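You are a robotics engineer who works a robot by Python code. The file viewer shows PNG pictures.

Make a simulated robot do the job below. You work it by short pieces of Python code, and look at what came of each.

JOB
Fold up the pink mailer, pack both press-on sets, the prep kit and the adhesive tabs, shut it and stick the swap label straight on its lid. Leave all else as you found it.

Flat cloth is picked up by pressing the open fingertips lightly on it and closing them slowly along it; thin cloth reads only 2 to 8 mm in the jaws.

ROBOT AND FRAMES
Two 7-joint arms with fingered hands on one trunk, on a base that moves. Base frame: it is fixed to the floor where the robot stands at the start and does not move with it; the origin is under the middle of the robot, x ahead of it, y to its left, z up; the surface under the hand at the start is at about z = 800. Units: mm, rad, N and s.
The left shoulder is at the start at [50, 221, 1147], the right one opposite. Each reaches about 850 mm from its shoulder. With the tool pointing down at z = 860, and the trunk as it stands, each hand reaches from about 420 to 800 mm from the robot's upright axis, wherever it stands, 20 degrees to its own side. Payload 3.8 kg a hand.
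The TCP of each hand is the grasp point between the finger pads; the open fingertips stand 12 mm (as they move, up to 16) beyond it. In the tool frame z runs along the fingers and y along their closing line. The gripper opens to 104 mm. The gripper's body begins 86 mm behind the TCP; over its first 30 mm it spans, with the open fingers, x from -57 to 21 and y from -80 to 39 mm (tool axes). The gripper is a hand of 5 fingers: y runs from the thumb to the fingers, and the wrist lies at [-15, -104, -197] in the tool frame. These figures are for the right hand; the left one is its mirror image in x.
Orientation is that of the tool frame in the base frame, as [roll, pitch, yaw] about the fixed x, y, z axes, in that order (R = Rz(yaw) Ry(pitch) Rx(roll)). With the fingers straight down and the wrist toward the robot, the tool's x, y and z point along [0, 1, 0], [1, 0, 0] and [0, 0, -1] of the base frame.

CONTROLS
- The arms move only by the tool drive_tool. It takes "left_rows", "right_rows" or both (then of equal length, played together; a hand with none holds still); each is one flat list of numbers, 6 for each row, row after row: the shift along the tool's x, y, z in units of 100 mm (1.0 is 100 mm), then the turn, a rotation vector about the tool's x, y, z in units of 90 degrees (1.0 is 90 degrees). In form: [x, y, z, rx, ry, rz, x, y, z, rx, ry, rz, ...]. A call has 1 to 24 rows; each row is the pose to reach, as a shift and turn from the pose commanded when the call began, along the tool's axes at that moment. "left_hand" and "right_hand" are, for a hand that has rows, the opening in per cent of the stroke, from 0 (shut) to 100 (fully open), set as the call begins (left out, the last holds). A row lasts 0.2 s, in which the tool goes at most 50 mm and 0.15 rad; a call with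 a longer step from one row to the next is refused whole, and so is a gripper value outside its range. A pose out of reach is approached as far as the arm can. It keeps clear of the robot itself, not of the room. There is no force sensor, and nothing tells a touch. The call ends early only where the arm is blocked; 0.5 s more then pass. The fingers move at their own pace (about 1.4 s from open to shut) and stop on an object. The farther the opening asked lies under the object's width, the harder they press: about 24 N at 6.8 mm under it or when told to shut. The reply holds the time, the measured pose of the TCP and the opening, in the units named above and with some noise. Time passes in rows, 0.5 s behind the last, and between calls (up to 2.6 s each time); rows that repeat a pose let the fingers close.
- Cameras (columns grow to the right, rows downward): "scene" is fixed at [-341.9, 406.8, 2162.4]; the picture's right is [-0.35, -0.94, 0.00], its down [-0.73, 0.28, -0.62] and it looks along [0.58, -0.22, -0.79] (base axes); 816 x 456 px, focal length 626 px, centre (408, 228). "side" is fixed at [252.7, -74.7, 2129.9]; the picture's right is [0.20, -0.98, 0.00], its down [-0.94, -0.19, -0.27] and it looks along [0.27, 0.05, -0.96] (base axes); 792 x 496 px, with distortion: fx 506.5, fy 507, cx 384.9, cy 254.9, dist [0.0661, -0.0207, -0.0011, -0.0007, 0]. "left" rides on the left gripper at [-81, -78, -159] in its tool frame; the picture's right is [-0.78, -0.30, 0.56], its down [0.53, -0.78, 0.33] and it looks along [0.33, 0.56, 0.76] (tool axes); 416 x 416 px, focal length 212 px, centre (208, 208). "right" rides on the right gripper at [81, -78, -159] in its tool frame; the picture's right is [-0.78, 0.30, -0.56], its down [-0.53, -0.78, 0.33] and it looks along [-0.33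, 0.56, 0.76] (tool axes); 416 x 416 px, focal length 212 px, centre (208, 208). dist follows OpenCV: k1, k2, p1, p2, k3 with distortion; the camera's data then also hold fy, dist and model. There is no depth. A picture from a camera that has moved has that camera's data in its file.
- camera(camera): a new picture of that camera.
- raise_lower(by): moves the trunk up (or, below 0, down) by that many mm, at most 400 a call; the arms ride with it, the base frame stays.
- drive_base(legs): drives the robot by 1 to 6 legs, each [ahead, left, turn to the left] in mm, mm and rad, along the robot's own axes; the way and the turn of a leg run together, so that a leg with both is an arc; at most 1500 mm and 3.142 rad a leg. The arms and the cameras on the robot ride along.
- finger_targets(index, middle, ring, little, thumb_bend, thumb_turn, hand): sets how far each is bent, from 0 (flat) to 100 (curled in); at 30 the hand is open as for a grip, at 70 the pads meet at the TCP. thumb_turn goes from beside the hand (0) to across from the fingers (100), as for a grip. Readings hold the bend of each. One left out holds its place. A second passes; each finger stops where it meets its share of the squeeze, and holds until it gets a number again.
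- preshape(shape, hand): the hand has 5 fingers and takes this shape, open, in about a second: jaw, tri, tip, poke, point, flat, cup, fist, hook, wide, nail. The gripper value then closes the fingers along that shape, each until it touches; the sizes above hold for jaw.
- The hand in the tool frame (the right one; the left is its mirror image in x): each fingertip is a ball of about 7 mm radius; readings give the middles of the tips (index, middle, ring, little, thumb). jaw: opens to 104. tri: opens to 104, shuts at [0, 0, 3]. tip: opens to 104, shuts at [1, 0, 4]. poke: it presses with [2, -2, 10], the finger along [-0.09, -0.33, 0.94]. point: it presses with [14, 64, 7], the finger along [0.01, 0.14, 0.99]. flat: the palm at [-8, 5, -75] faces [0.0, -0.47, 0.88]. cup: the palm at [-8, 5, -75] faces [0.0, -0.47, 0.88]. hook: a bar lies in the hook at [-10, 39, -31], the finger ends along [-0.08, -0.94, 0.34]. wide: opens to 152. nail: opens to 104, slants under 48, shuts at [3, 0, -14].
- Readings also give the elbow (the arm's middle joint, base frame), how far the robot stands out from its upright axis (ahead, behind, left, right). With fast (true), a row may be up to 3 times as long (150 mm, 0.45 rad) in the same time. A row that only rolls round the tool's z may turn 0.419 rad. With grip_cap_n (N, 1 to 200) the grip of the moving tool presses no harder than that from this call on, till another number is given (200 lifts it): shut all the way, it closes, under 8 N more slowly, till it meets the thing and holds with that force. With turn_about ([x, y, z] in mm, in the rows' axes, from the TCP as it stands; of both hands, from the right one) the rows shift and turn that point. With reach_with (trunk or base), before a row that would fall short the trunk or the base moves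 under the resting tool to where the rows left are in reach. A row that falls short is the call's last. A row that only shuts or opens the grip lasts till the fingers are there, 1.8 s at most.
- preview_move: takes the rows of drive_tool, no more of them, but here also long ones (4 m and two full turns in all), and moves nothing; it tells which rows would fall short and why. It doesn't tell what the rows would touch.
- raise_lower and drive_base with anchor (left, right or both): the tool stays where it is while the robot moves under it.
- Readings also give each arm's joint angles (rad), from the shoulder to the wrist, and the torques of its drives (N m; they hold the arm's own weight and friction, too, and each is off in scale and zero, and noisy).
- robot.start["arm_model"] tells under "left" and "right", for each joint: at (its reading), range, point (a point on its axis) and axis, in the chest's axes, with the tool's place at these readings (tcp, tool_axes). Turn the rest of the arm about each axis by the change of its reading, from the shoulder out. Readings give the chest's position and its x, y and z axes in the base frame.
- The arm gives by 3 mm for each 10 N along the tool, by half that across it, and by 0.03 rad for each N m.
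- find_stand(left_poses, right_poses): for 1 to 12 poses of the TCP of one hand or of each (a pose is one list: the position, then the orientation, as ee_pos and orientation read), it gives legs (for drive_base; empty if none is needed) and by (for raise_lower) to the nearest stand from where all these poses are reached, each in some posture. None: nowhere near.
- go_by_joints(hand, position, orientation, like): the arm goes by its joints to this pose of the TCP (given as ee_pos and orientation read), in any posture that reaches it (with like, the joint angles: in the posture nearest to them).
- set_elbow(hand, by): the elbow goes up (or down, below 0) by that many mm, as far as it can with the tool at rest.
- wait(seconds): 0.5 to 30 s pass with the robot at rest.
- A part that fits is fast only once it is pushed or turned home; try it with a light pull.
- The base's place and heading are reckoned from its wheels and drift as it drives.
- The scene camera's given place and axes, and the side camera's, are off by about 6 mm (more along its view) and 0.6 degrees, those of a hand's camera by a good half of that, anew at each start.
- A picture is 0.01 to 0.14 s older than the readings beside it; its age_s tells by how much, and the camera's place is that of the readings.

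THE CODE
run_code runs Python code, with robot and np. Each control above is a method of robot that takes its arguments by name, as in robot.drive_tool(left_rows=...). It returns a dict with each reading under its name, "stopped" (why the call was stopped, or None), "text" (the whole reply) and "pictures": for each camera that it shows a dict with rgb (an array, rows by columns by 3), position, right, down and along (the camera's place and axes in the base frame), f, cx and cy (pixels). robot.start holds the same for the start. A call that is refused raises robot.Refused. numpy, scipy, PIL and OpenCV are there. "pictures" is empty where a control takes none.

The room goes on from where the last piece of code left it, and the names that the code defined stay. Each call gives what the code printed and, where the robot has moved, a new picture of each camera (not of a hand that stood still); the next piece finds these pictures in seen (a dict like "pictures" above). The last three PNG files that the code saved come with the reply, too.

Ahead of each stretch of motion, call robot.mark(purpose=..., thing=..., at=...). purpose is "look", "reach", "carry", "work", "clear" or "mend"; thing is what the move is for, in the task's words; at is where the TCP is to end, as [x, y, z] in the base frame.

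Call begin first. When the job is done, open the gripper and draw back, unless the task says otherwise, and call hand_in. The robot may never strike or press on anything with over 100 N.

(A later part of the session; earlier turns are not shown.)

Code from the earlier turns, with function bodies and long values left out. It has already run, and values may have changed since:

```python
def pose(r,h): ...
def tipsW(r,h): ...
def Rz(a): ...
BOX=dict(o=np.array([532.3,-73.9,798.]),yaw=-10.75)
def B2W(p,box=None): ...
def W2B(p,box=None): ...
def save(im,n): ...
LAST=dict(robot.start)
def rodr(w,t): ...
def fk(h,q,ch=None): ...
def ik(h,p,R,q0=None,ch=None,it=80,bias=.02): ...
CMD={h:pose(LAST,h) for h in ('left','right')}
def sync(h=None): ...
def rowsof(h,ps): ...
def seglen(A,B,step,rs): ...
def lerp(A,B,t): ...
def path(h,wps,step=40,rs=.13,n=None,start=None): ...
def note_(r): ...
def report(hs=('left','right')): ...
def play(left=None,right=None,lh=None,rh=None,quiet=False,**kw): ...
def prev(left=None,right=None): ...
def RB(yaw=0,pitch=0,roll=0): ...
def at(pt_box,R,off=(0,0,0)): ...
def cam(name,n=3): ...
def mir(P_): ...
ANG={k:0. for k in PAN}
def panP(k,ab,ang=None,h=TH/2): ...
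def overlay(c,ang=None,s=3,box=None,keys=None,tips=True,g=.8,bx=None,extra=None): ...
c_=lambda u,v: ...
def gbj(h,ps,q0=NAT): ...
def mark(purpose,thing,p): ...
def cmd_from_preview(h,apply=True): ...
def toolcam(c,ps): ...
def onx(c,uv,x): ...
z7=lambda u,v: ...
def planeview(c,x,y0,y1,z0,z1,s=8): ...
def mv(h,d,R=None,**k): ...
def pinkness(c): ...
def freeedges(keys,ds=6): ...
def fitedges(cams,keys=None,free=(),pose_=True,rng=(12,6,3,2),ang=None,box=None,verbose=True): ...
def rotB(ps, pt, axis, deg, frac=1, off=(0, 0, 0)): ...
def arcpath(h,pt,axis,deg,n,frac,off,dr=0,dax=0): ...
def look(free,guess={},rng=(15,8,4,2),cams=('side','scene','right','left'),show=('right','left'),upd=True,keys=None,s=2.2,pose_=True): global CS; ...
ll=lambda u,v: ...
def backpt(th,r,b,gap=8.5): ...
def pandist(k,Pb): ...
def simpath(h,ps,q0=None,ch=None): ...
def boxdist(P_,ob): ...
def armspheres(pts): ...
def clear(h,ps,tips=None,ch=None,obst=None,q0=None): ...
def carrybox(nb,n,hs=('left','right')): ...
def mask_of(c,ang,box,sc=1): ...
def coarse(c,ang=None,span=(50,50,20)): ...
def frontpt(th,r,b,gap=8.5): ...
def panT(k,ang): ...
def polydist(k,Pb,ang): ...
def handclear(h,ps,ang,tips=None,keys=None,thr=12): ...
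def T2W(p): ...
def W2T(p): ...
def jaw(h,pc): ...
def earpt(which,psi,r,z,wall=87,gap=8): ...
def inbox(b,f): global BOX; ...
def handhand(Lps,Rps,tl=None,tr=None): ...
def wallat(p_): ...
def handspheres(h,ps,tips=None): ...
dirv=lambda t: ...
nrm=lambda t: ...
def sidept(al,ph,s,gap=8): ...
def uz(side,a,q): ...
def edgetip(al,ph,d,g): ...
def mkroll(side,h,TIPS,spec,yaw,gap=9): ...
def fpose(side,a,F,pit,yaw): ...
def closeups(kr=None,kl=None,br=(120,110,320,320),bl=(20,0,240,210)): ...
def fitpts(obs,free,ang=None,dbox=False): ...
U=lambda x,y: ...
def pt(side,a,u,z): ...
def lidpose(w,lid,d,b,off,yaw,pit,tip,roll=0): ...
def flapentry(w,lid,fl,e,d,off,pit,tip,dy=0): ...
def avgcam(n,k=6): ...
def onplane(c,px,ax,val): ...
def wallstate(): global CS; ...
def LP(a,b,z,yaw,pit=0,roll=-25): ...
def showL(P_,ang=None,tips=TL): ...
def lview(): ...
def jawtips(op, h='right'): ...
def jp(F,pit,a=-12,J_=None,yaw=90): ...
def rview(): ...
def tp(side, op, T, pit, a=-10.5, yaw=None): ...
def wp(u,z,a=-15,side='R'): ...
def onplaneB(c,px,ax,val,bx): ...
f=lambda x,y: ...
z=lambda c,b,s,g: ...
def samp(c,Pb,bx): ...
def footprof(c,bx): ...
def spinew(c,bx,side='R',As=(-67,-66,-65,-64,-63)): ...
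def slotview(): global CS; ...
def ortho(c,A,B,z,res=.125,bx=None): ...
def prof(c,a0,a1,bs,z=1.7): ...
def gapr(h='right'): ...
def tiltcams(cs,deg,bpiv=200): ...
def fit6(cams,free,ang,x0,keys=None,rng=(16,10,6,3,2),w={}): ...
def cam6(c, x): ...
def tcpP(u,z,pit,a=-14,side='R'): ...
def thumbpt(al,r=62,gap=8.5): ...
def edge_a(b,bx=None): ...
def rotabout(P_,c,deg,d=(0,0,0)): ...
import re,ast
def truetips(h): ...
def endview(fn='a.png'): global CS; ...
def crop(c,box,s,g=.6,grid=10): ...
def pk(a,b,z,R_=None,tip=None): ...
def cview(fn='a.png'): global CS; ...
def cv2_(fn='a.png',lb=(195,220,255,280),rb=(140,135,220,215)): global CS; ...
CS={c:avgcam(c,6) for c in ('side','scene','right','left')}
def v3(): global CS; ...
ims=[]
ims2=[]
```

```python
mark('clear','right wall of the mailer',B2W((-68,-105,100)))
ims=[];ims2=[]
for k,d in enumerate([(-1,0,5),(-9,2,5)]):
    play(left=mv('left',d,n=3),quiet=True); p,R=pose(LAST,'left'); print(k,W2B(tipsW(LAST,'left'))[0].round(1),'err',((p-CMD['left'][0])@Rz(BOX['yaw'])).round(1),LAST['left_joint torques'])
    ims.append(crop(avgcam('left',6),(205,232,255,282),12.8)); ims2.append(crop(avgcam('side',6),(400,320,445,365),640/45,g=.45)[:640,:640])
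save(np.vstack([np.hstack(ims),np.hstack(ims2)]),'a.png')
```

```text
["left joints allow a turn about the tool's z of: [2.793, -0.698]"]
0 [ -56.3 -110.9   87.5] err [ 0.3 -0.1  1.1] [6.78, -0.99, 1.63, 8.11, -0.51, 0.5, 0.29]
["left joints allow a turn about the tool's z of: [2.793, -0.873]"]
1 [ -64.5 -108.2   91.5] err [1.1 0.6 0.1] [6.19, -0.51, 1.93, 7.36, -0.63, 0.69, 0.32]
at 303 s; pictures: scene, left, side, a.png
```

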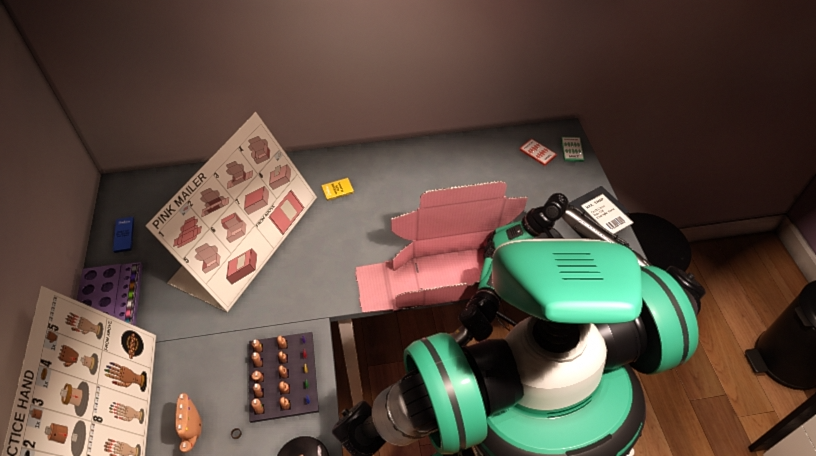

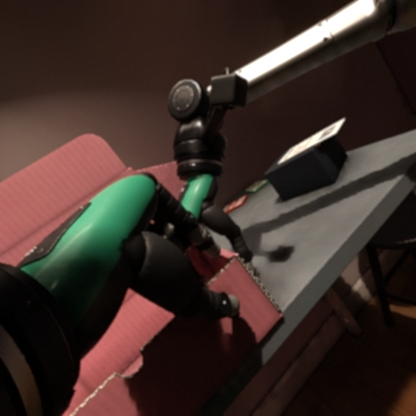

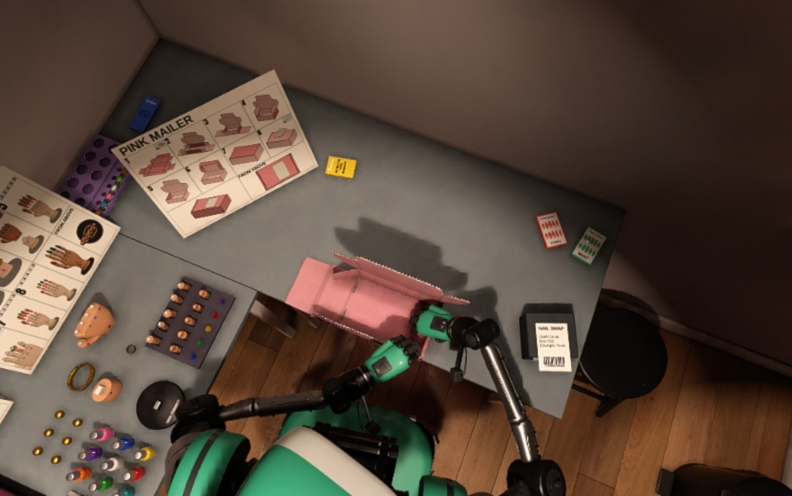

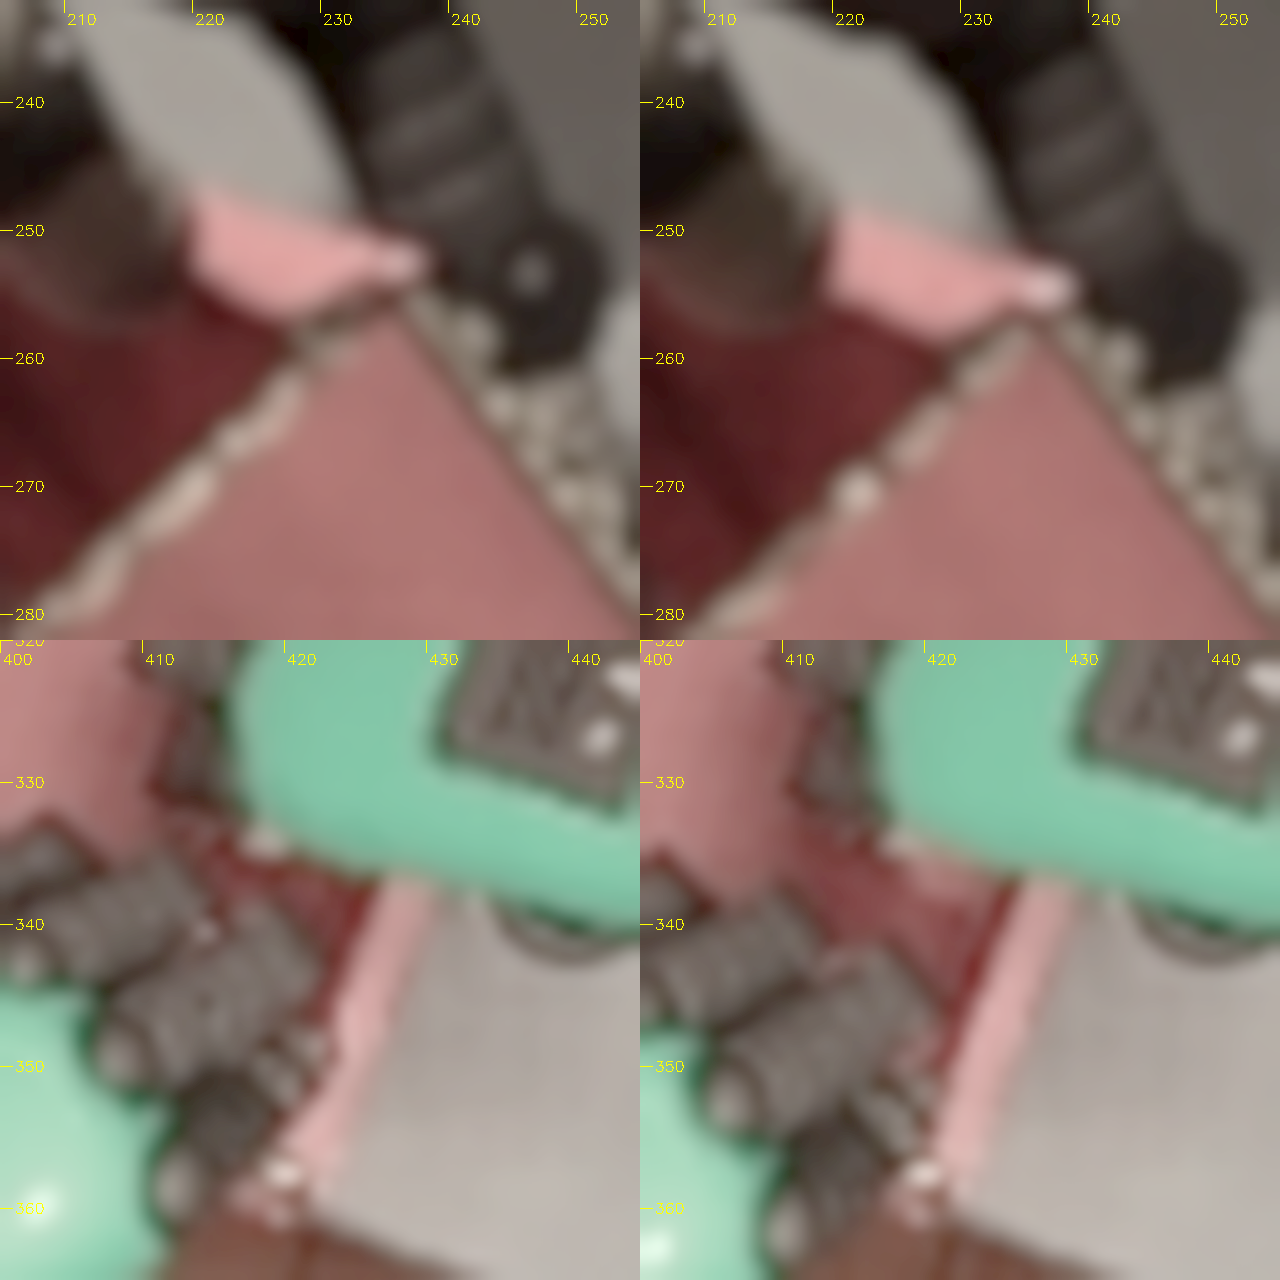

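```python
import linecache
ks=sorted([k for k in linecache.cache if re.match(r'code\d+$',k)],key=lambda k:int(k[4:]))
print(len(ks),ks[:3],ks[-3:])
SRC={int(k[4:]):''.join(linecache.cache[k][2]) for k in ks}
for n,s in SRC.items():
    if n<168 and ('play(' in s or 'preshape' in s or 'finger_targets' in s):
        m=re.findall(r"mark\('(\w+)','([^']*)'",s); print(n,m)
```

```text
208 ['code0', 'code1', 'code2'] ['code205', 'code206', 'code207']
11 []
16 [('reach', 'pink mailer (hold its base)')]
20 [('work', 'pink mailer (hold its base)')]
21 [('carry', 'pink mailer')]
23 [('reach', 'pink mailer (lid flap)')]
24 []
25 [('work', 'pink mailer (back wall and lid)')]
26 [('work', 'pink mailer (back wall and lid)')]
27 [('work', 'pink mailer (back wall and lid)')]
29 [('mend', 'pink mailer (lid flap)')]
30 [('work', 'pink mailer (back wall and lid)')]
31 [('clear', 'pink mailer (lid flap)')]
32 [('clear', 'pink mailer (base)')]
33 []
34 [('reach', 'pink mailer (hold the base, get under the lid)')]
37 [('work', 'pink mailer (get under the lid)')]
38 [('work', 'pink mailer (back wall)')]
39 [('work', 'pink mailer (back wall)')]
40 [('work', 'pink mailer (back wall)')]
42 [('work', 'pink mailer (back wall)')]
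43 [('work', 'pink mailer (back wall)')]
45 [('reach', 'pink mailer (hold its left side)'), ('work', 'pink mailer (back wall)')]
47 [('mend', 'pink mailer (slide it back on the table)')]
49 [('mend', 'pink mailer (slide it back on the table)')]
51 [('reach', 'pink mailer (hold its base)')]
52 [('work', 'pink mailer (back wall)')]
54 [('work', 'pink mailer (back wall)')]
57 [('reach', 'pink mailer (front wall)')]
58 [('work', 'pink mailer (front wall)')]
59 [('mend', 'pink mailer (let the base down)')]
66 [('mend', 'pink mailer: lay the base flat and hold it nearer the front crease')]
68 [('work', 'pink mailer: fold the front wall up')]
69 [('work', 'pink mailer: crease the front wall')]
71 [('reach', 'pink mailer: let the front wall rise and go to its top edge')]
72 [('reach', 'pink mailer: hold it by the front wall')]
73 [('work', 'pink mailer: hold it by the front wall')]
75 [('reach', 'pink mailer: front right ear')]
76 [('work', 'pink mailer: fold the front right ear in')]
79 [('carry', 'pink mailer: to the table edge, side walls overhanging')]
80 [('carry', 'pink mailer: square to the table edge')]
81 [('reach', 'pink mailer: hold the base down')]
82 [('work', 'pink mailer: fold the front right ear in')]
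83 [('work', 'pink mailer: crease the front right ear')]
85 [('reach', 'pink mailer: back right ear')]
87 []
88 [('work', 'pink mailer: fold the back right ear in')]
90 [('reach', 'pink mailer: right side wall')]
92 [('work', 'pink mailer: raise the right side wall')]
93 [('work', 'pink mailer: roll the right side wall over')]
95 []
96 []
97 [('work', 'pink mailer: roll the right side wall over')]
100 [('work', 'pink mailer: roll the right inner wall over')]
102 [('mend', 'pink mailer: draw the right outer wall back upright')]
103 [('mend', 'pink mailer: set the back wall upright')]
105 [('mend', 'pink mailer: ease the right lid flap back')]
107 [('mend', 'pink mailer: straighten the right lid flap')]
108 [('mend', 'pink mailer: straighten the right lid flap, back wall upright')]
111 [('clear', 'pink mailer: right lid flap')]
112 [('mend', 'pink mailer: set the front wall upright')]
113 [('reach', 'pink mailer: right side wall')]
117 [('work', 'right side wall of the mailer')]
120 [('work', 'right inner wall of the mailer')]
121 []
126 [('work', 'right inner wall of the mailer')]
129 [('reach', 'left ears of the mailer, to draw front and back walls upright')]
130 [('work', 'left ears of the mailer, to draw front and back walls upright')]
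131 []
132 [('mend', 'right inner wall: ease off so the back wall can come upright'), ('work', 'front and back walls, drawn upright by the left ears')]
135 [('mend', 'right inner wall: take a new hold for the roll')]
137 [('reach', 'right inner wall of the mailer')]
138 [('work', 'right inner wall of the mailer')]
139 [('work', 'right inner wall of the mailer')]
140 []
141 []
142 [('clear', 'right side wall of the mailer')]
144 [('work', 'right inner wall: press its tabs into the slots')]
145 []
146 [('clear', 'right side wall of the mailer')]
149 [('work', 'right inner wall: press its tabs into the slots')]
150 []
151 []
152 [('clear', 'right side wall of the mailer')]
154 [('work', 'right inner wall: press its tabs into the slots')]
155 [('mend', 'right inner wall: take the pinch higher')]
158 [('mend', 'mailer: set its right end down')]
159 [('mend', 'right inner wall: take the pinch higher')]
162 [('work', 'right side wall of the mailer')]
163 []
at 303 s; pictures: none, as the robot has not moved
```

```python
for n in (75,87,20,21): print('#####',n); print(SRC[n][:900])
CS={c:avgcam(c,5) for c in ('side','scene','right','left')}
ANG.update(front=91,back=89,outR=89,spR=90,inR=91,feR=90,beR=90)
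nb2,na=fitedges([CS[k] for k in ('side','scene')],free=['front','back','lid','beL','feL','flL','flR','tuck'],rng=(10,8,6,4,3,2))
BOX.update(nb2); ANG.update(na); BOX['o']=B2W((0,-1,0))
print('edge',[round(float(edge_a(b)),1) for b in (-118,0,118,220,260)])
save(np.hstack([overlay(CS['side'],s=6,box=(280,235,480,385),g=.8)]),'a.png'); report()
```

```text
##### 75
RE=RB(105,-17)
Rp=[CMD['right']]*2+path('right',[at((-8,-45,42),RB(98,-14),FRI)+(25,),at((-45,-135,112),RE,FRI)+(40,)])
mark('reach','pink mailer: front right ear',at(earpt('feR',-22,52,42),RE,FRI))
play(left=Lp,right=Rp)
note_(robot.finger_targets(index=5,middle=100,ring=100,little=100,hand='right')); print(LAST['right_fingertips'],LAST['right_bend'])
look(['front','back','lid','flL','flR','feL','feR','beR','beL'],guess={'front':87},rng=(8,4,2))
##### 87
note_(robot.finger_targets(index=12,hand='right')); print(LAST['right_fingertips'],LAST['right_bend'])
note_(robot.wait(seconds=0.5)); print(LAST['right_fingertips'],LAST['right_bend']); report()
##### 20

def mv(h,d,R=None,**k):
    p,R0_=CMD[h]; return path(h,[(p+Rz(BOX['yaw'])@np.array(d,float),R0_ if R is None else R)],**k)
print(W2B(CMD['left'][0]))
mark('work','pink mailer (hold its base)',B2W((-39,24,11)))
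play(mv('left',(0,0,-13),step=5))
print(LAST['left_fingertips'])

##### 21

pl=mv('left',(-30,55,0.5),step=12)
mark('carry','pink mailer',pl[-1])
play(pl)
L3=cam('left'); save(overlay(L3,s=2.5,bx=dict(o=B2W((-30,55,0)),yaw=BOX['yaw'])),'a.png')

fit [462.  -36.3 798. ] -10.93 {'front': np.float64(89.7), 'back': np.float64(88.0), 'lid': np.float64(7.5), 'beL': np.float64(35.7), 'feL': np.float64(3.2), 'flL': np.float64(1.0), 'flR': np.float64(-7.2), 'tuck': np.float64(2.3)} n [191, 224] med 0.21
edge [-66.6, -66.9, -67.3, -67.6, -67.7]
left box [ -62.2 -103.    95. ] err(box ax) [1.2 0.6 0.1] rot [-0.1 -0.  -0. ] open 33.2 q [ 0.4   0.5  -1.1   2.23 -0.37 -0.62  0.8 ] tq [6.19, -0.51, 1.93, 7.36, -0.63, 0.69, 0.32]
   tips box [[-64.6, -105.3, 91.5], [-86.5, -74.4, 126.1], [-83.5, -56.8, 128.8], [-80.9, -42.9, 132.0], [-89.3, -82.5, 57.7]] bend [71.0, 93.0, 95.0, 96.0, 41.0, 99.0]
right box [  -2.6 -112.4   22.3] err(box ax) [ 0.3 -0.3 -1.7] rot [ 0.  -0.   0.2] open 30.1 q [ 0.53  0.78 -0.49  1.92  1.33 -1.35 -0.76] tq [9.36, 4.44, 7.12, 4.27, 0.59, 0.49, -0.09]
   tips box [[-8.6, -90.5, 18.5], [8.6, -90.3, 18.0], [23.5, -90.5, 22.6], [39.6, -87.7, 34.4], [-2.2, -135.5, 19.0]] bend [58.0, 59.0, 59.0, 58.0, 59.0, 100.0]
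at 303 s; pictures: a.png
```

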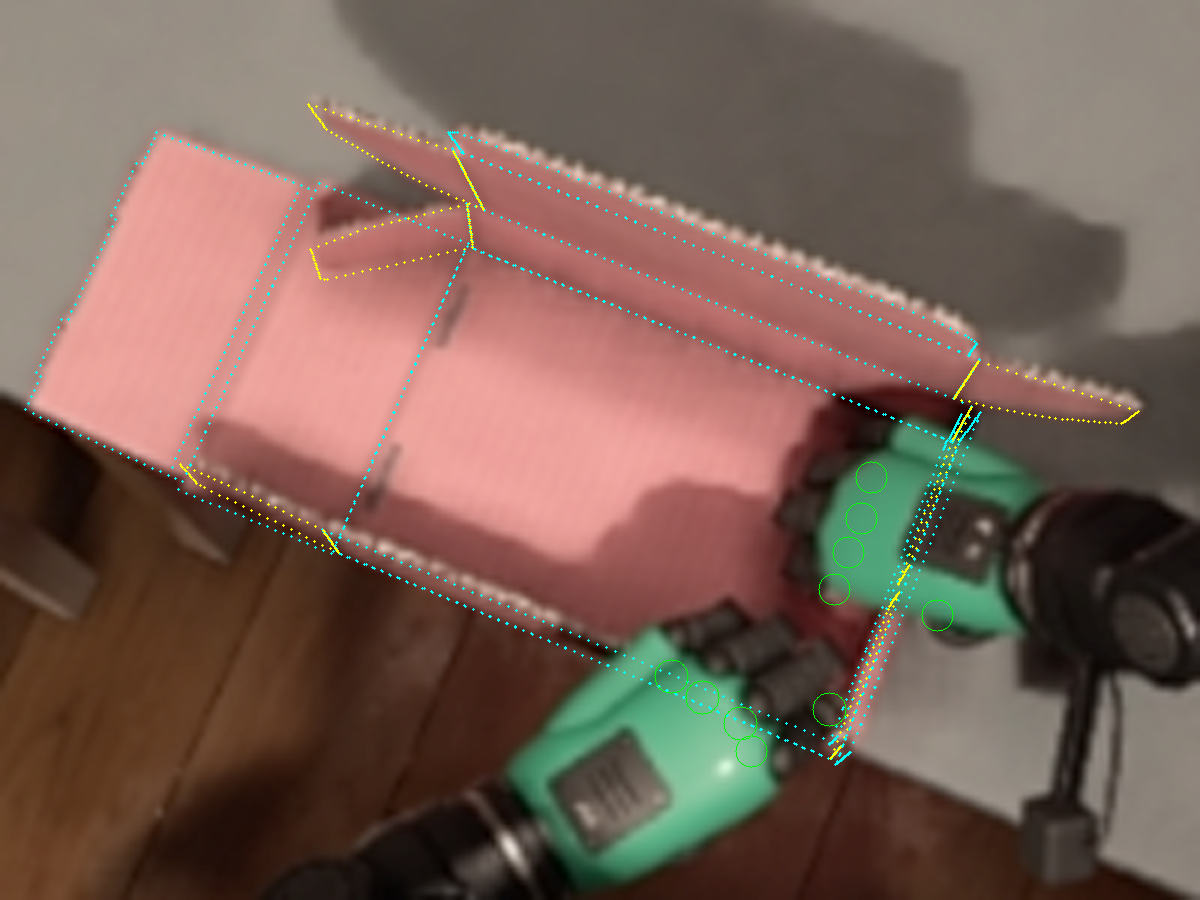

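```python
RE=RB(0,0,-20)
E0=at((-16,192,108),RE)
Lp=path('left',[at((-80,-72,128),RB(-30,35,0)),at((-55,70,130),RB(-14,14,-12)),E0],step=45)
Hh=at((-15,-28,21),RB(90,0))
Rp=[CMD['right']]+path('right',[at((-5,-112,70),RB(90,0)),at((-8,-95,98),RB(90,0)),at((-13,-42,96),RB(90,0)),at((-15,-28,70),RB(90,0)),Hh],step=36)
n=max(len(Lp),len(Rp)); print(len(Lp),len(Rp))
TR60=jawtips(91,'right')
for i in range(n):
    l=Lp[min(i,len(Lp)-1)]; r=Rp[min(i,len(Rp)-1)]
    print(i,handhand([l],[r],tr=TR60),handclear('left',l,ANG,thr=8),handclear('right',r,ANG,TR60,thr=8))
clear('left',Lp); prev(left=Lp,right=Rp)
print('wide at E0',handclear('left',E0,ANG,jawtips(152,'left'),thr=20))
# ear fold
def earang(a,b,side_a):
    u=74.2-abs(a); v=b-115.5; r=np.hypot(u,v); return np.degrees(np.arctan2(u,v))+np.degrees(np.arcsin(8/r)),r
steps=[(129,-16,182,52),(110,-12,175,52),(91,-8,168,52),(72,-4,161,52),(53,0,152,52),(53,0,120,52),(53,0,95,52),(53,0,68,52)]
for op,a_,b_,z_ in steps:
    T_=jawtips(op,'left'); P_=at((a_,b_,z_+5),RE); tb=W2B(P_[0]+T_@P_[1].T)
    fe=earang(*tb[4,:2],0); be=max([earang(*t[:2],0) for t in tb[:3] if earang(*t[:2],0)[1]<74] or [(35,0)])
    print(op,tb[[0,1,4]].round(0).tolist(),np.round(fe),np.round(be),handclear('left',P_,{**ANG,'feL':max(3,fe[0]),'beL':max(35,be[0])},T_,thr=7),handhand([P_],[at((-15,-28,13),RB(90,0))],tl=T_,tr=TR60))
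```

```text
9 7
0 44 {} {}
1 47 {} {}
2 44 {} {}
3 35 {} {}
4 30 {} {}
5 52 {} {}
6 89 {} {'base': (5.7, 23)}
7 123 {} {'base': (5.7, 23)}
8 159 {} {'base': (5.7, 23)}
left n 9 ikerr 0.0 q [ 0.59  0.98 -0.49  2.14  1.02 -1.16  0.7 ] elbow [ 149.  455. 1002.] min elbow z 901 {('sidetable', 'arm'): (42, 0, 0)}
every row is in reach
wide at E0 {'flL': (15.2, 18)}
129 [[56.0, 178.0, 64.0], [56.0, 194.0, 58.0], [-89.0, 184.0, 63.0]] [-6. 70.] [23. 65.] {} 144
110 [[51.0, 169.0, 58.0], [50.0, 185.0, 52.0], [-75.0, 175.0, 57.0]] [ 6. 60.] [32. 59.] {'feL': (-1.3, 38), 'beL': (0.6, 18)} 133
91 [[45.0, 161.0, 54.0], [45.0, 176.0, 48.0], [-62.0, 167.0, 53.0]] [22. 53.] [41. 54.] {'feL': (-1.3, 38), 'beL': (-2.4, 18)} 123
72 [[39.0, 153.0, 52.0], [39.0, 169.0, 46.0], [-48.0, 159.0, 51.0]] [40. 50.] [52. 51.] {'feL': (-1.2, 38), 'beL': (-2.1, 18)} 115
53 [[34.0, 143.0, 51.0], [34.0, 159.0, 45.0], [-35.0, 149.0, 50.0]] [58. 52.] [65. 49.] {'feL': (-1.1, 38), 'beL': (-1.8, 18)} 105
53 [[34.0, 111.0, 51.0], [34.0, 127.0, 45.0], [-35.0, 117.0, 50.0]] [99. 39.] [107.  40.] {'feL': (-1.0, 38), 'beL': (-0.5, 18)} 74
53 [[34.0, 86.0, 51.0], [34.0, 102.0, 45.0], [-35.0, 92.0, 50.0]] [131.  45.] [135.  50.] {'feL': (-0.8, 38), 'beL': (0.2, 18)} 50
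53 [[34.0, 59.0, 51.0], [34.0, 75.0, 45.0], [-35.0, 65.0, 50.0]] [149.  64.] [151.  69.] {'feL': (-0.8, 38), 'beL': (0.5, 18)} 26
at 303 s; pictures: scene, side
```

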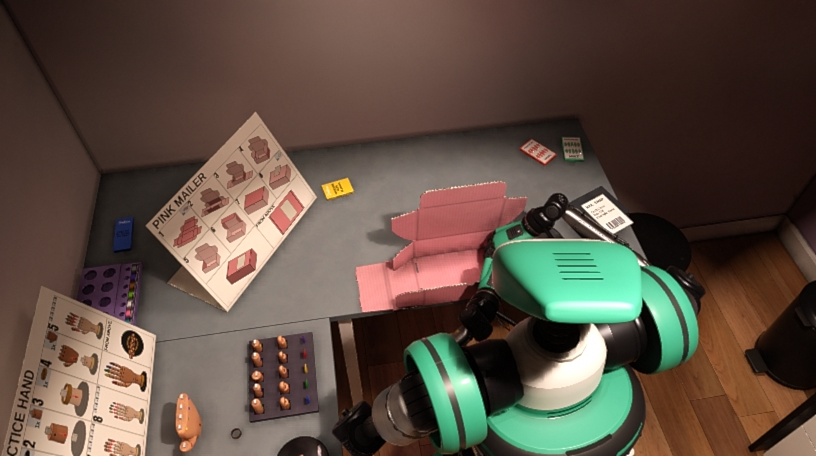

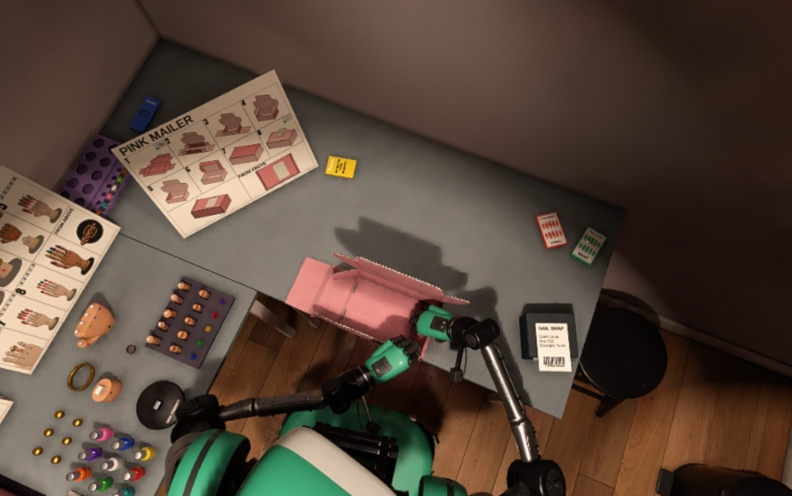

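```python
Hh=at((-15,-28,19),RB(90,0))
Rp=[CMD['right']]+path('right',[at((-5,-112,70),RB(90,0)),at((-8,-97,100),RB(90,0)),at((-13,-40,98),RB(90,0)),at((-15,-28,70),RB(90,0)),Hh],step=28)
Lp=path('left',[at((-80,-72,128),RB(-30,35,0)),at((-55,70,130),RB(-14,14,-12)),E0],step=45)
mark('reach','left ears of the mailer (right hand: hold its base)',E0)
play(left=Lp,right=Rp,rh=60,quiet=True)
note_(robot.preshape(shape='wide',hand='left')); report()
CS={c:avgcam(c,4) for c in ('side','scene','right','left')}
nb2,na=fitedges([CS[k] for k in ('side','scene')],free=['front','back','lid','beL','feL'],rng=(8,6,4,3,2))
save(np.hstack([overlay(CS['right'],s=2.3,g=.7),overlay(CS['left'],s=2.3,g=.7)]),'a.png')
```

```text
["left joints allow a turn about the tool's z of: [3.491, -2.269]", "right joints allow a turn about the tool's z of: [2.269, -2.793]"]
left box [-14.3 192.2 108.4] err(box ax) [1.7 0.2 0.4] rot [-0.  -0.4  0. ] open 149.9 q [ 0.58  0.96 -0.47  2.14  1.01 -1.18  0.7 ] tq [9.9, 6.07, 4.69, 4.25, -0.4, 0.78, 0.21]
   tips box [[65.0, 191.3, 121.9], [62.4, 206.2, 115.3], [60.5, 222.7, 110.7], [54.7, 244.9, 119.4], [-97.6, 197.5, 122.5]] bend [17.0, 20.0, 19.0, 15.0, 1.0, 100.0]
right box [-16.4 -28.2  22. ] err(box ax) [-1.4 -0.2  3. ] rot [ 0.  -0.  -0.2] open 90.6 q [ 0.64  0.61 -0.66  1.9   1.18 -1.34 -0.6 ] tq [10.21, 1.7, 6.77, 4.66, 0.53, 0.59, -0.06]
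   tips box [[-22.1, 25.0, 17.3], [-4.9, 24.1, 17.9], [10.7, 24.7, 22.4], [26.5, 23.1, 37.1], [-16.7, -81.8, 18.4]] bend [35.0, 35.0, 35.0, 36.0, 36.0, 98.0]
fit [461.3 -35.9 798. ] -10.73 {'front': np.float64(90.1), 'back': np.float64(86.6), 'lid': np.float64(9.1), 'beL': np.float64(37.8), 'feL': np.float64(-0.7)} n [173, 183] med 0.21
at 307 s; pictures: scene, right, left, side, a.png
```

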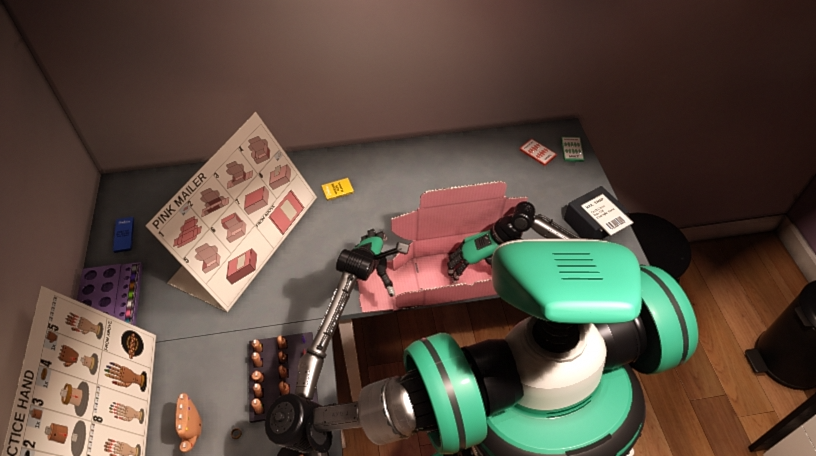

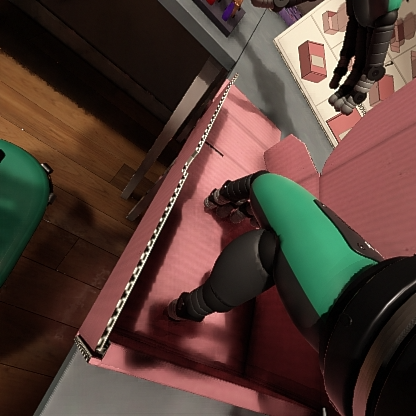

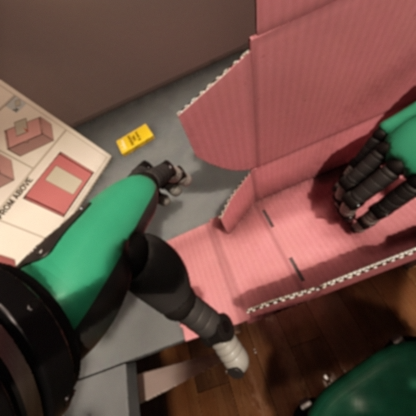

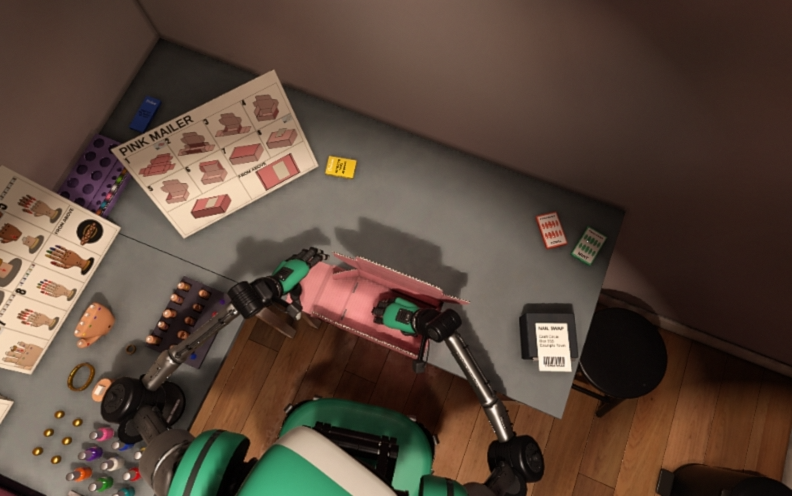

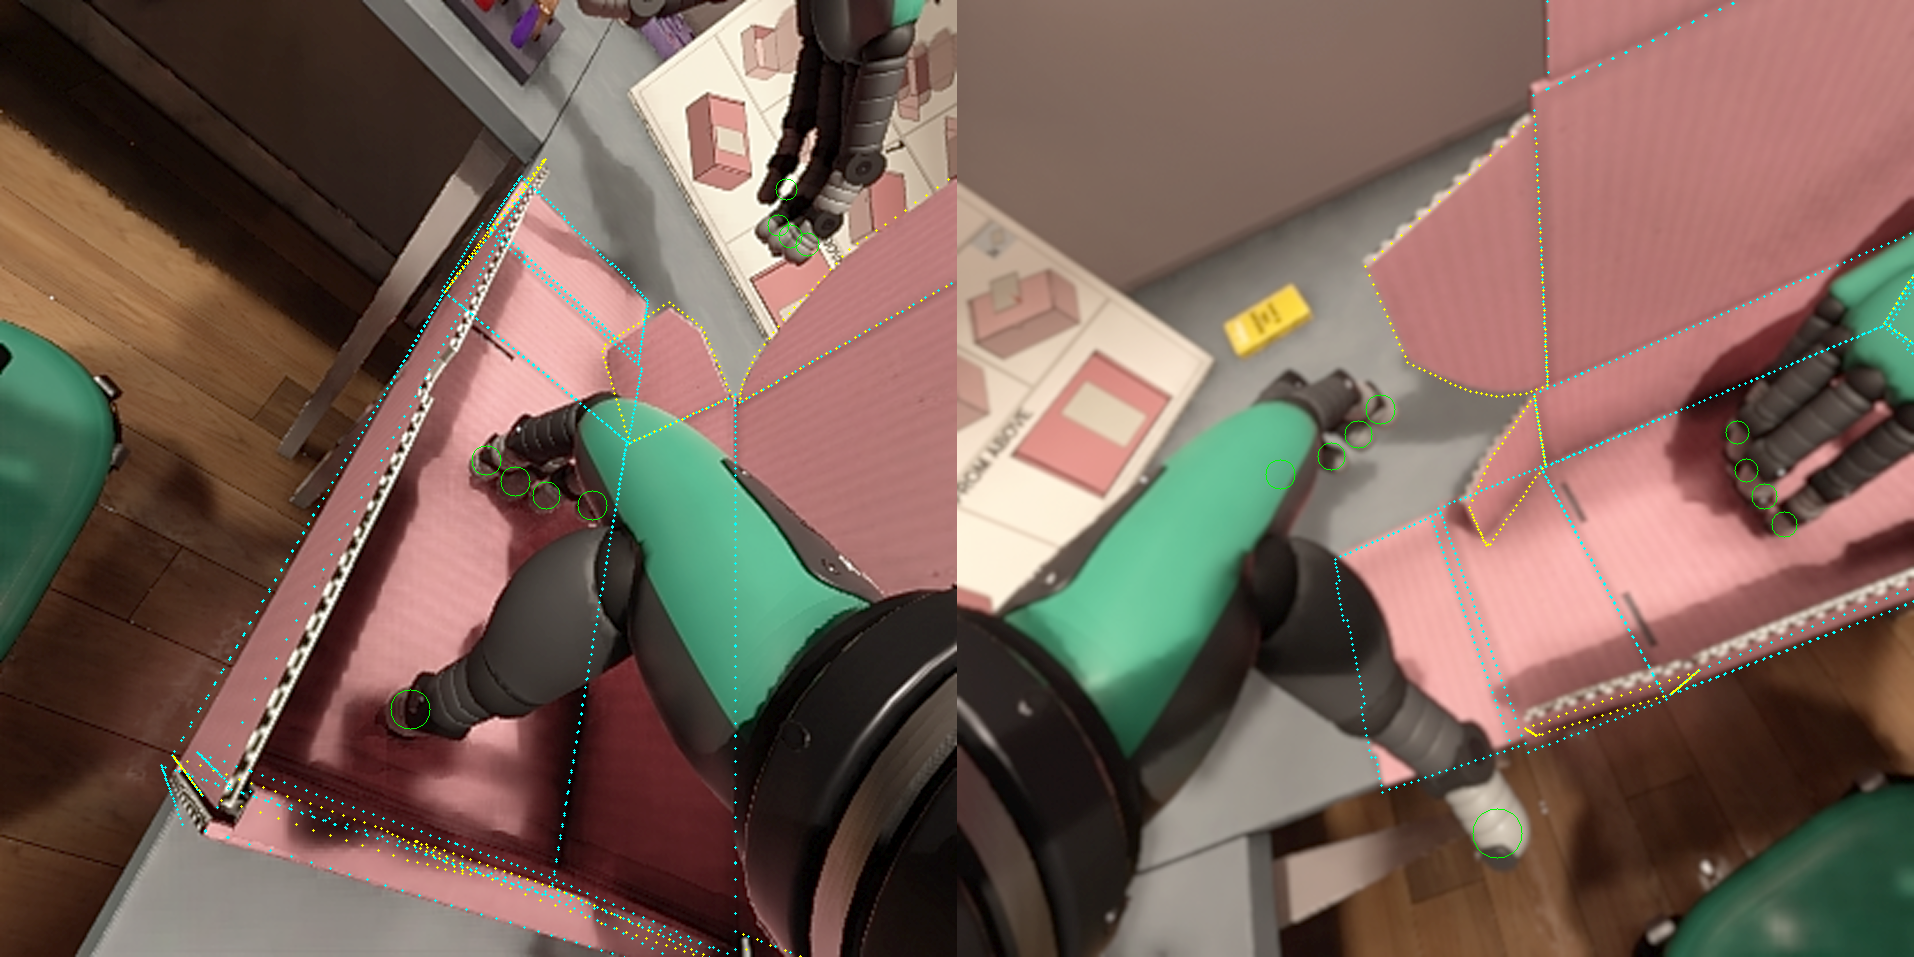

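```python
BOX.update(nb2); BOX['o']=B2W((0.5,-1,0)); ANG.update(front=91.5,back=88,lid=8,beL=37,feL=1)
c=B2W((0,-118,0)); dg=4.0
H1=(CMD['right'][0]*[1,1,0]+[0,0,798+9.5],CMD['right'][1])
Rp=path('right',[H1],n=2)+[rotabout(H1,c,dg*t) for t in (.2,.5,.8,1)]; Rp.append((Rp[-1][0]-[0,0,2],Rp[-1][1]))
BOX.update({'o':rotabout((BOX['o'],np.eye(3)),c,dg)[0],'yaw':BOX['yaw']+dg})
RE=RB(0,0,-20)
Lp=path('left',[at((-12,190,108),RE)],n=4); Lp+=path('left',[at((-12,184,50),RE)],n=3,start=Lp[-1])
mark('carry','pink mailer (left side wall over the table edge)',Rp[-1])
play(left=Lp,right=Rp)
CS={c:avgcam(c,4) for c in ('side','scene','right','left')}
nb2,na=fitedges([CS[k] for k in ('side','scene')],free=['front','back','lid','beL','feL'],rng=(10,6,4,3,2))
print(W2B(nb2['o']).round(1),'edge',[round(float(edge_a(b,nb2)),1) for b in (-118,0,118,220,260)])
save(np.hstack([overlay(CS['right'],s=2.3,g=.7),overlay(CS['left'],s=2.3,g=.7)]),'a.png')
```

```text
["left joints allow a turn about the tool's z of: [3.665, -2.094]", "right joints allow a turn about the tool's z of: [2.443, -2.793]"]
left box [-13.  183.3  52.9] err(box ax) [-1.  -0.7  2.9] rot [0.1 0.1 0.2] open 151.7 q [ 0.41  0.97 -0.5   2.18  0.82 -1.07  0.82] tq [9.13, 5.67, 4.1, 5.12, -0.42, 0.57, 0.27]
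   tips box [[71.2, 182.7, 67.2], [70.3, 198.5, 61.6], [70.9, 215.6, 58.9], [65.3, 239.9, 73.2], [-96.8, 187.9, 66.9]] bend [14.0, 16.0, 13.0, 0.0, 0.0, 100.0]
right box [-11.3 -26.2  15.9] err(box ax) [3.5 2.1 8.4] rot [ 1.2 -0.7 -0.5] open 94.1 q [ 0.63  0.61 -0.66  1.88  1.22 -1.32 -0.69] tq [3.25, 3.25, 0.01, 1.73, 0.12, -1.36, -0.12]
   tips box [[-16.8, 26.0, 13.3], [-0.2, 27.2, 13.3], [16.3, 26.4, 17.7], [31.9, 24.3, 32.5], [-10.7, -81.0, 12.2]] bend [35.0, 34.0, 35.0, 36.0, 33.0, 98.0]
fit [455.1 -35.6 798. ] -10.67 {'front': np.float64(95.2), 'back': np.float64(81.5), 'lid': np.float64(14.1), 'beL': np.float64(36.2), 'feL': np.float64(-10.0)} n [144, 158] med 0.2
[1.6 0.3 0. ] edge [-60.2, -60.0, -59.9, -59.7, -59.6]
at 310 s; pictures: scene, right, left, side, a.png
```

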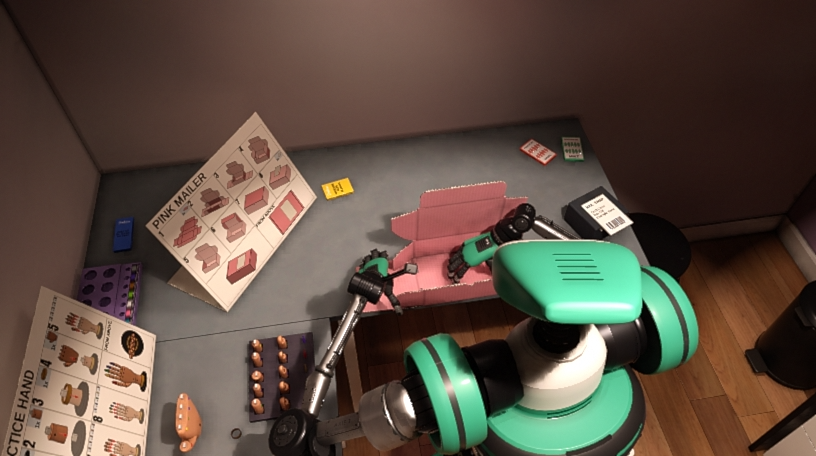

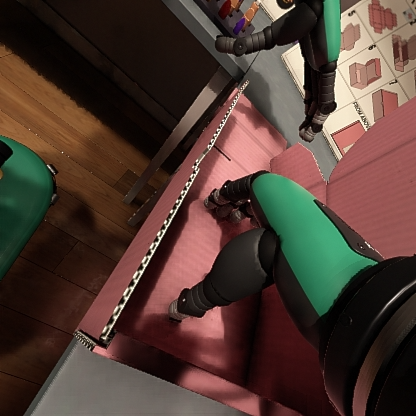

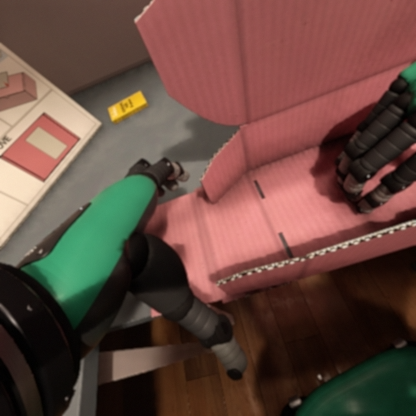

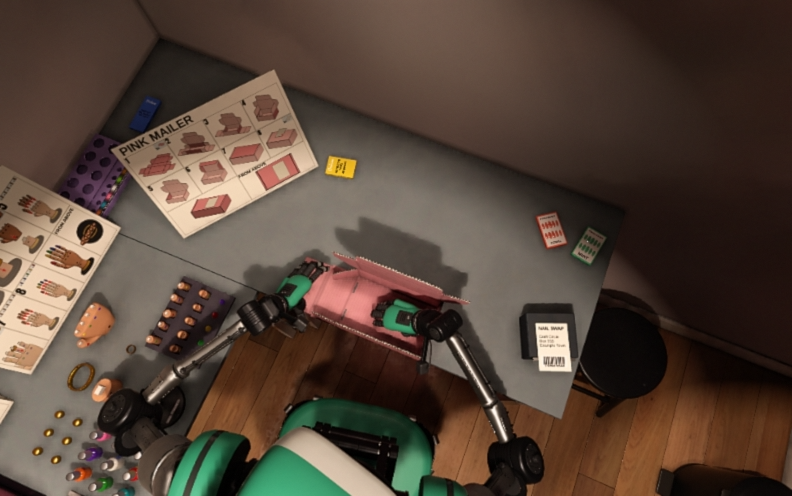

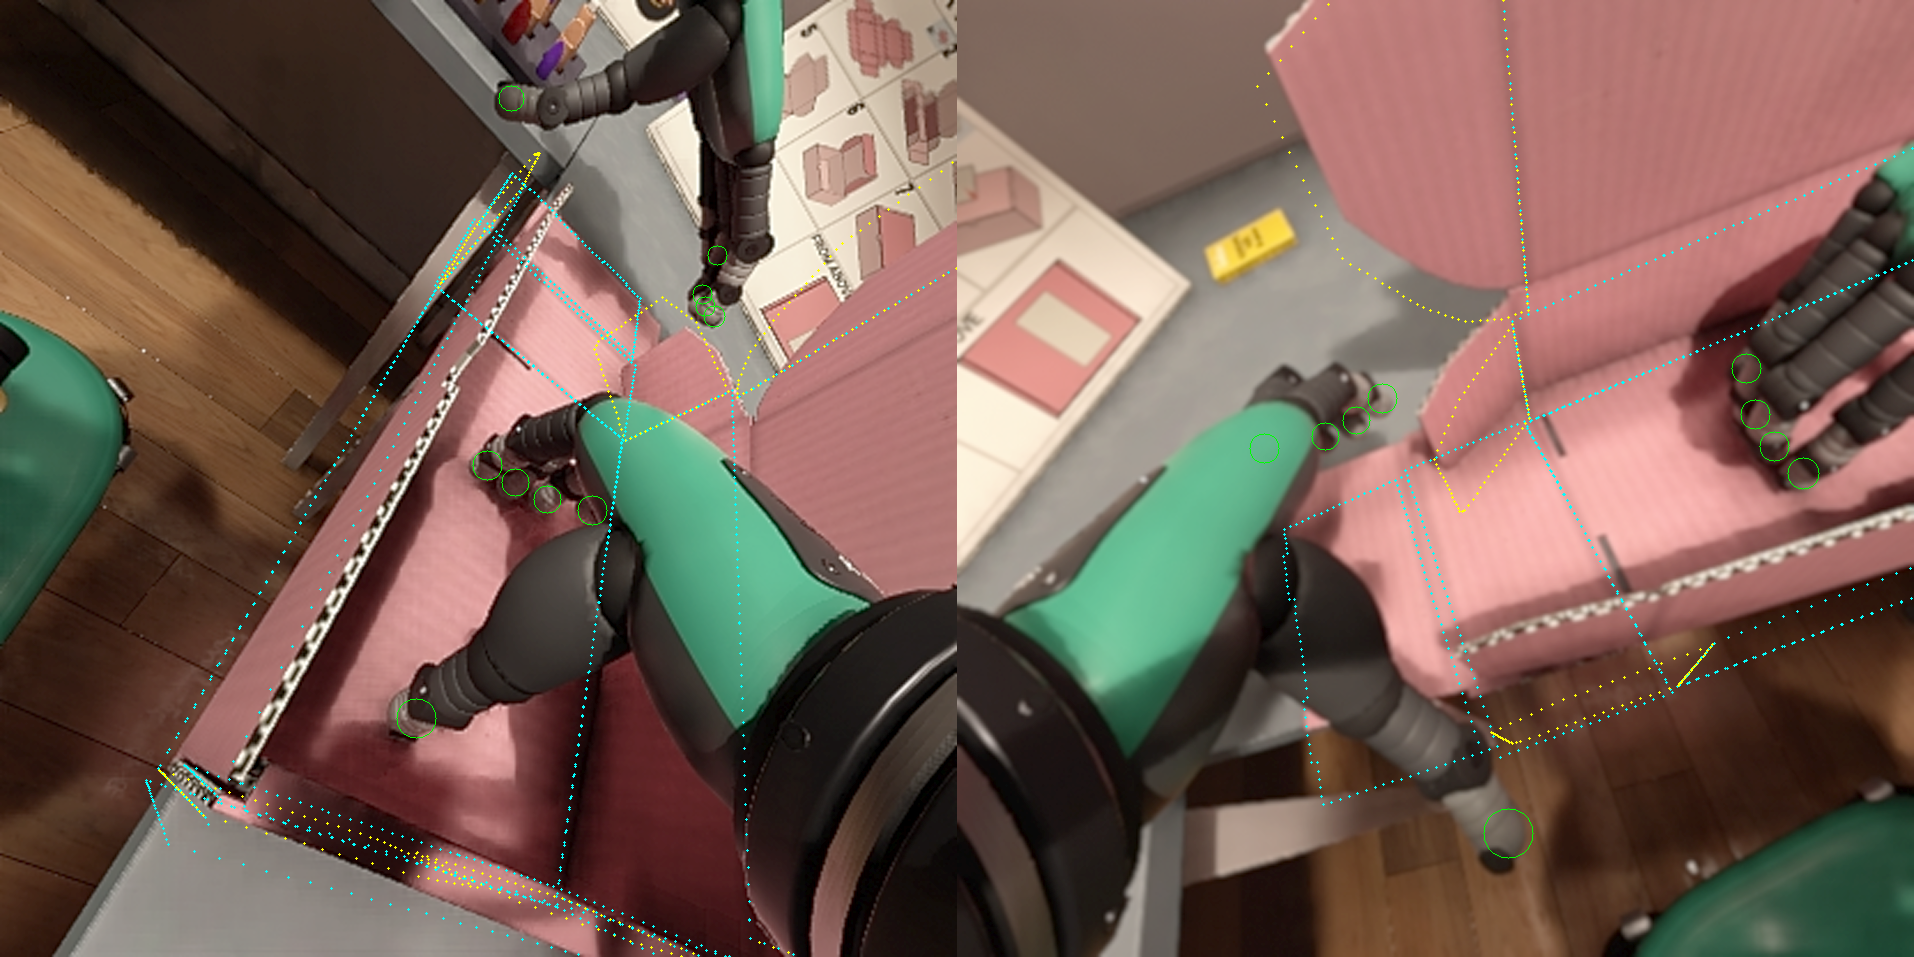

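```python
b0={'o':np.array([461.3,-35.9,798.]),'yaw':-10.7}
nb2,na=fitedges([CS[k] for k in ('side','scene')],free=['front','back','lid','beL','feL'],box=b0,rng=(8,6,4,3,2))
BOX.update(nb2); BOX['o']=B2W((0.5,-1,0))
print('edge',[round(float(edge_a(b)),1) for b in (-118,0,118,220,260)]); report()
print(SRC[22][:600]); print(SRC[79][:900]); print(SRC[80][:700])
save(np.hstack([overlay(CS['right'],s=4.6,box=(60,180,268,388),g=.5),overlay(CS['left'],s=2.3,g=.7)]),'a.png')
```

```text
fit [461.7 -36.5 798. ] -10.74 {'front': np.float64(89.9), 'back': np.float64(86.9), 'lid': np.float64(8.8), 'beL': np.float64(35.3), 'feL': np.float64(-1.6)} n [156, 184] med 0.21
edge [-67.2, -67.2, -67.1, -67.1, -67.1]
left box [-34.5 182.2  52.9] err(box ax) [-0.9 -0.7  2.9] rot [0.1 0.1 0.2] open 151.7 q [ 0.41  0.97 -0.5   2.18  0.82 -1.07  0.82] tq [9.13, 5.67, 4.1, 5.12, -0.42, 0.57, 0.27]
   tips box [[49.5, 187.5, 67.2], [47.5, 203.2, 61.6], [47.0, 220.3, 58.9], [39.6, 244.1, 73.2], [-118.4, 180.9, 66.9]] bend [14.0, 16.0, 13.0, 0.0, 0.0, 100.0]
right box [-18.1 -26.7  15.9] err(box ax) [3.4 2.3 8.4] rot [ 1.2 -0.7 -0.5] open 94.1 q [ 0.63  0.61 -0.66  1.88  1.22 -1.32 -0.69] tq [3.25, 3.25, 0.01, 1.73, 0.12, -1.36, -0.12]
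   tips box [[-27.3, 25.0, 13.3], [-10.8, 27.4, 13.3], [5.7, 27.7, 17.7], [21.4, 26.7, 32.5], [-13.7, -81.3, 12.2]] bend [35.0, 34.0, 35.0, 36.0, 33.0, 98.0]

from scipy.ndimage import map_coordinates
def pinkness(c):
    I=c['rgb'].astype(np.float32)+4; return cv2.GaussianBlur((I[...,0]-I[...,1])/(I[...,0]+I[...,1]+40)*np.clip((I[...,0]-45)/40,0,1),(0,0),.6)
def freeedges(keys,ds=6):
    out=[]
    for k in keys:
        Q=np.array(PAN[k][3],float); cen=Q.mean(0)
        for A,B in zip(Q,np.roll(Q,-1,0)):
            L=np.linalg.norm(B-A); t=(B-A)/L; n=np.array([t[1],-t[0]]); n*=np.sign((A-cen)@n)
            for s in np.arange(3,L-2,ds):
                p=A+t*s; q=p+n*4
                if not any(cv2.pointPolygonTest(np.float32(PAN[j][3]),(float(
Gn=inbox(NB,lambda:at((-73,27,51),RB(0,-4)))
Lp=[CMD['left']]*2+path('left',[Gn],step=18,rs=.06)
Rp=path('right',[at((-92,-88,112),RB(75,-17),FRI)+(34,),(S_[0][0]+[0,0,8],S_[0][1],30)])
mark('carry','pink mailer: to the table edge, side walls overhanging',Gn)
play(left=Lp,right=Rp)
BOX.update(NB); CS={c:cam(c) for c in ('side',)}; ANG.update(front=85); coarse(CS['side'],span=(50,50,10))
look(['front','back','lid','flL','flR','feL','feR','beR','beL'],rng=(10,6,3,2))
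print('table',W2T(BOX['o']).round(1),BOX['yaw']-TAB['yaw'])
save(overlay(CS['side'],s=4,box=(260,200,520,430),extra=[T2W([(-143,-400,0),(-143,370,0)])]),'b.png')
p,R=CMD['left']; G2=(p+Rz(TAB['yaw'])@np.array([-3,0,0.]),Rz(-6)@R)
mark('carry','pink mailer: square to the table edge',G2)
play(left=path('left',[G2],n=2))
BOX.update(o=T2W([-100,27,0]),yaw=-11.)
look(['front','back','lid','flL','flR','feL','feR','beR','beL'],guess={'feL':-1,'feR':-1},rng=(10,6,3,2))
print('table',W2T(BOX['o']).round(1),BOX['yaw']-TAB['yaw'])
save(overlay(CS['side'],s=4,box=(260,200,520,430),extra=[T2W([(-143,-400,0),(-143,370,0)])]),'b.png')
at 310 s; pictures: a.png
```

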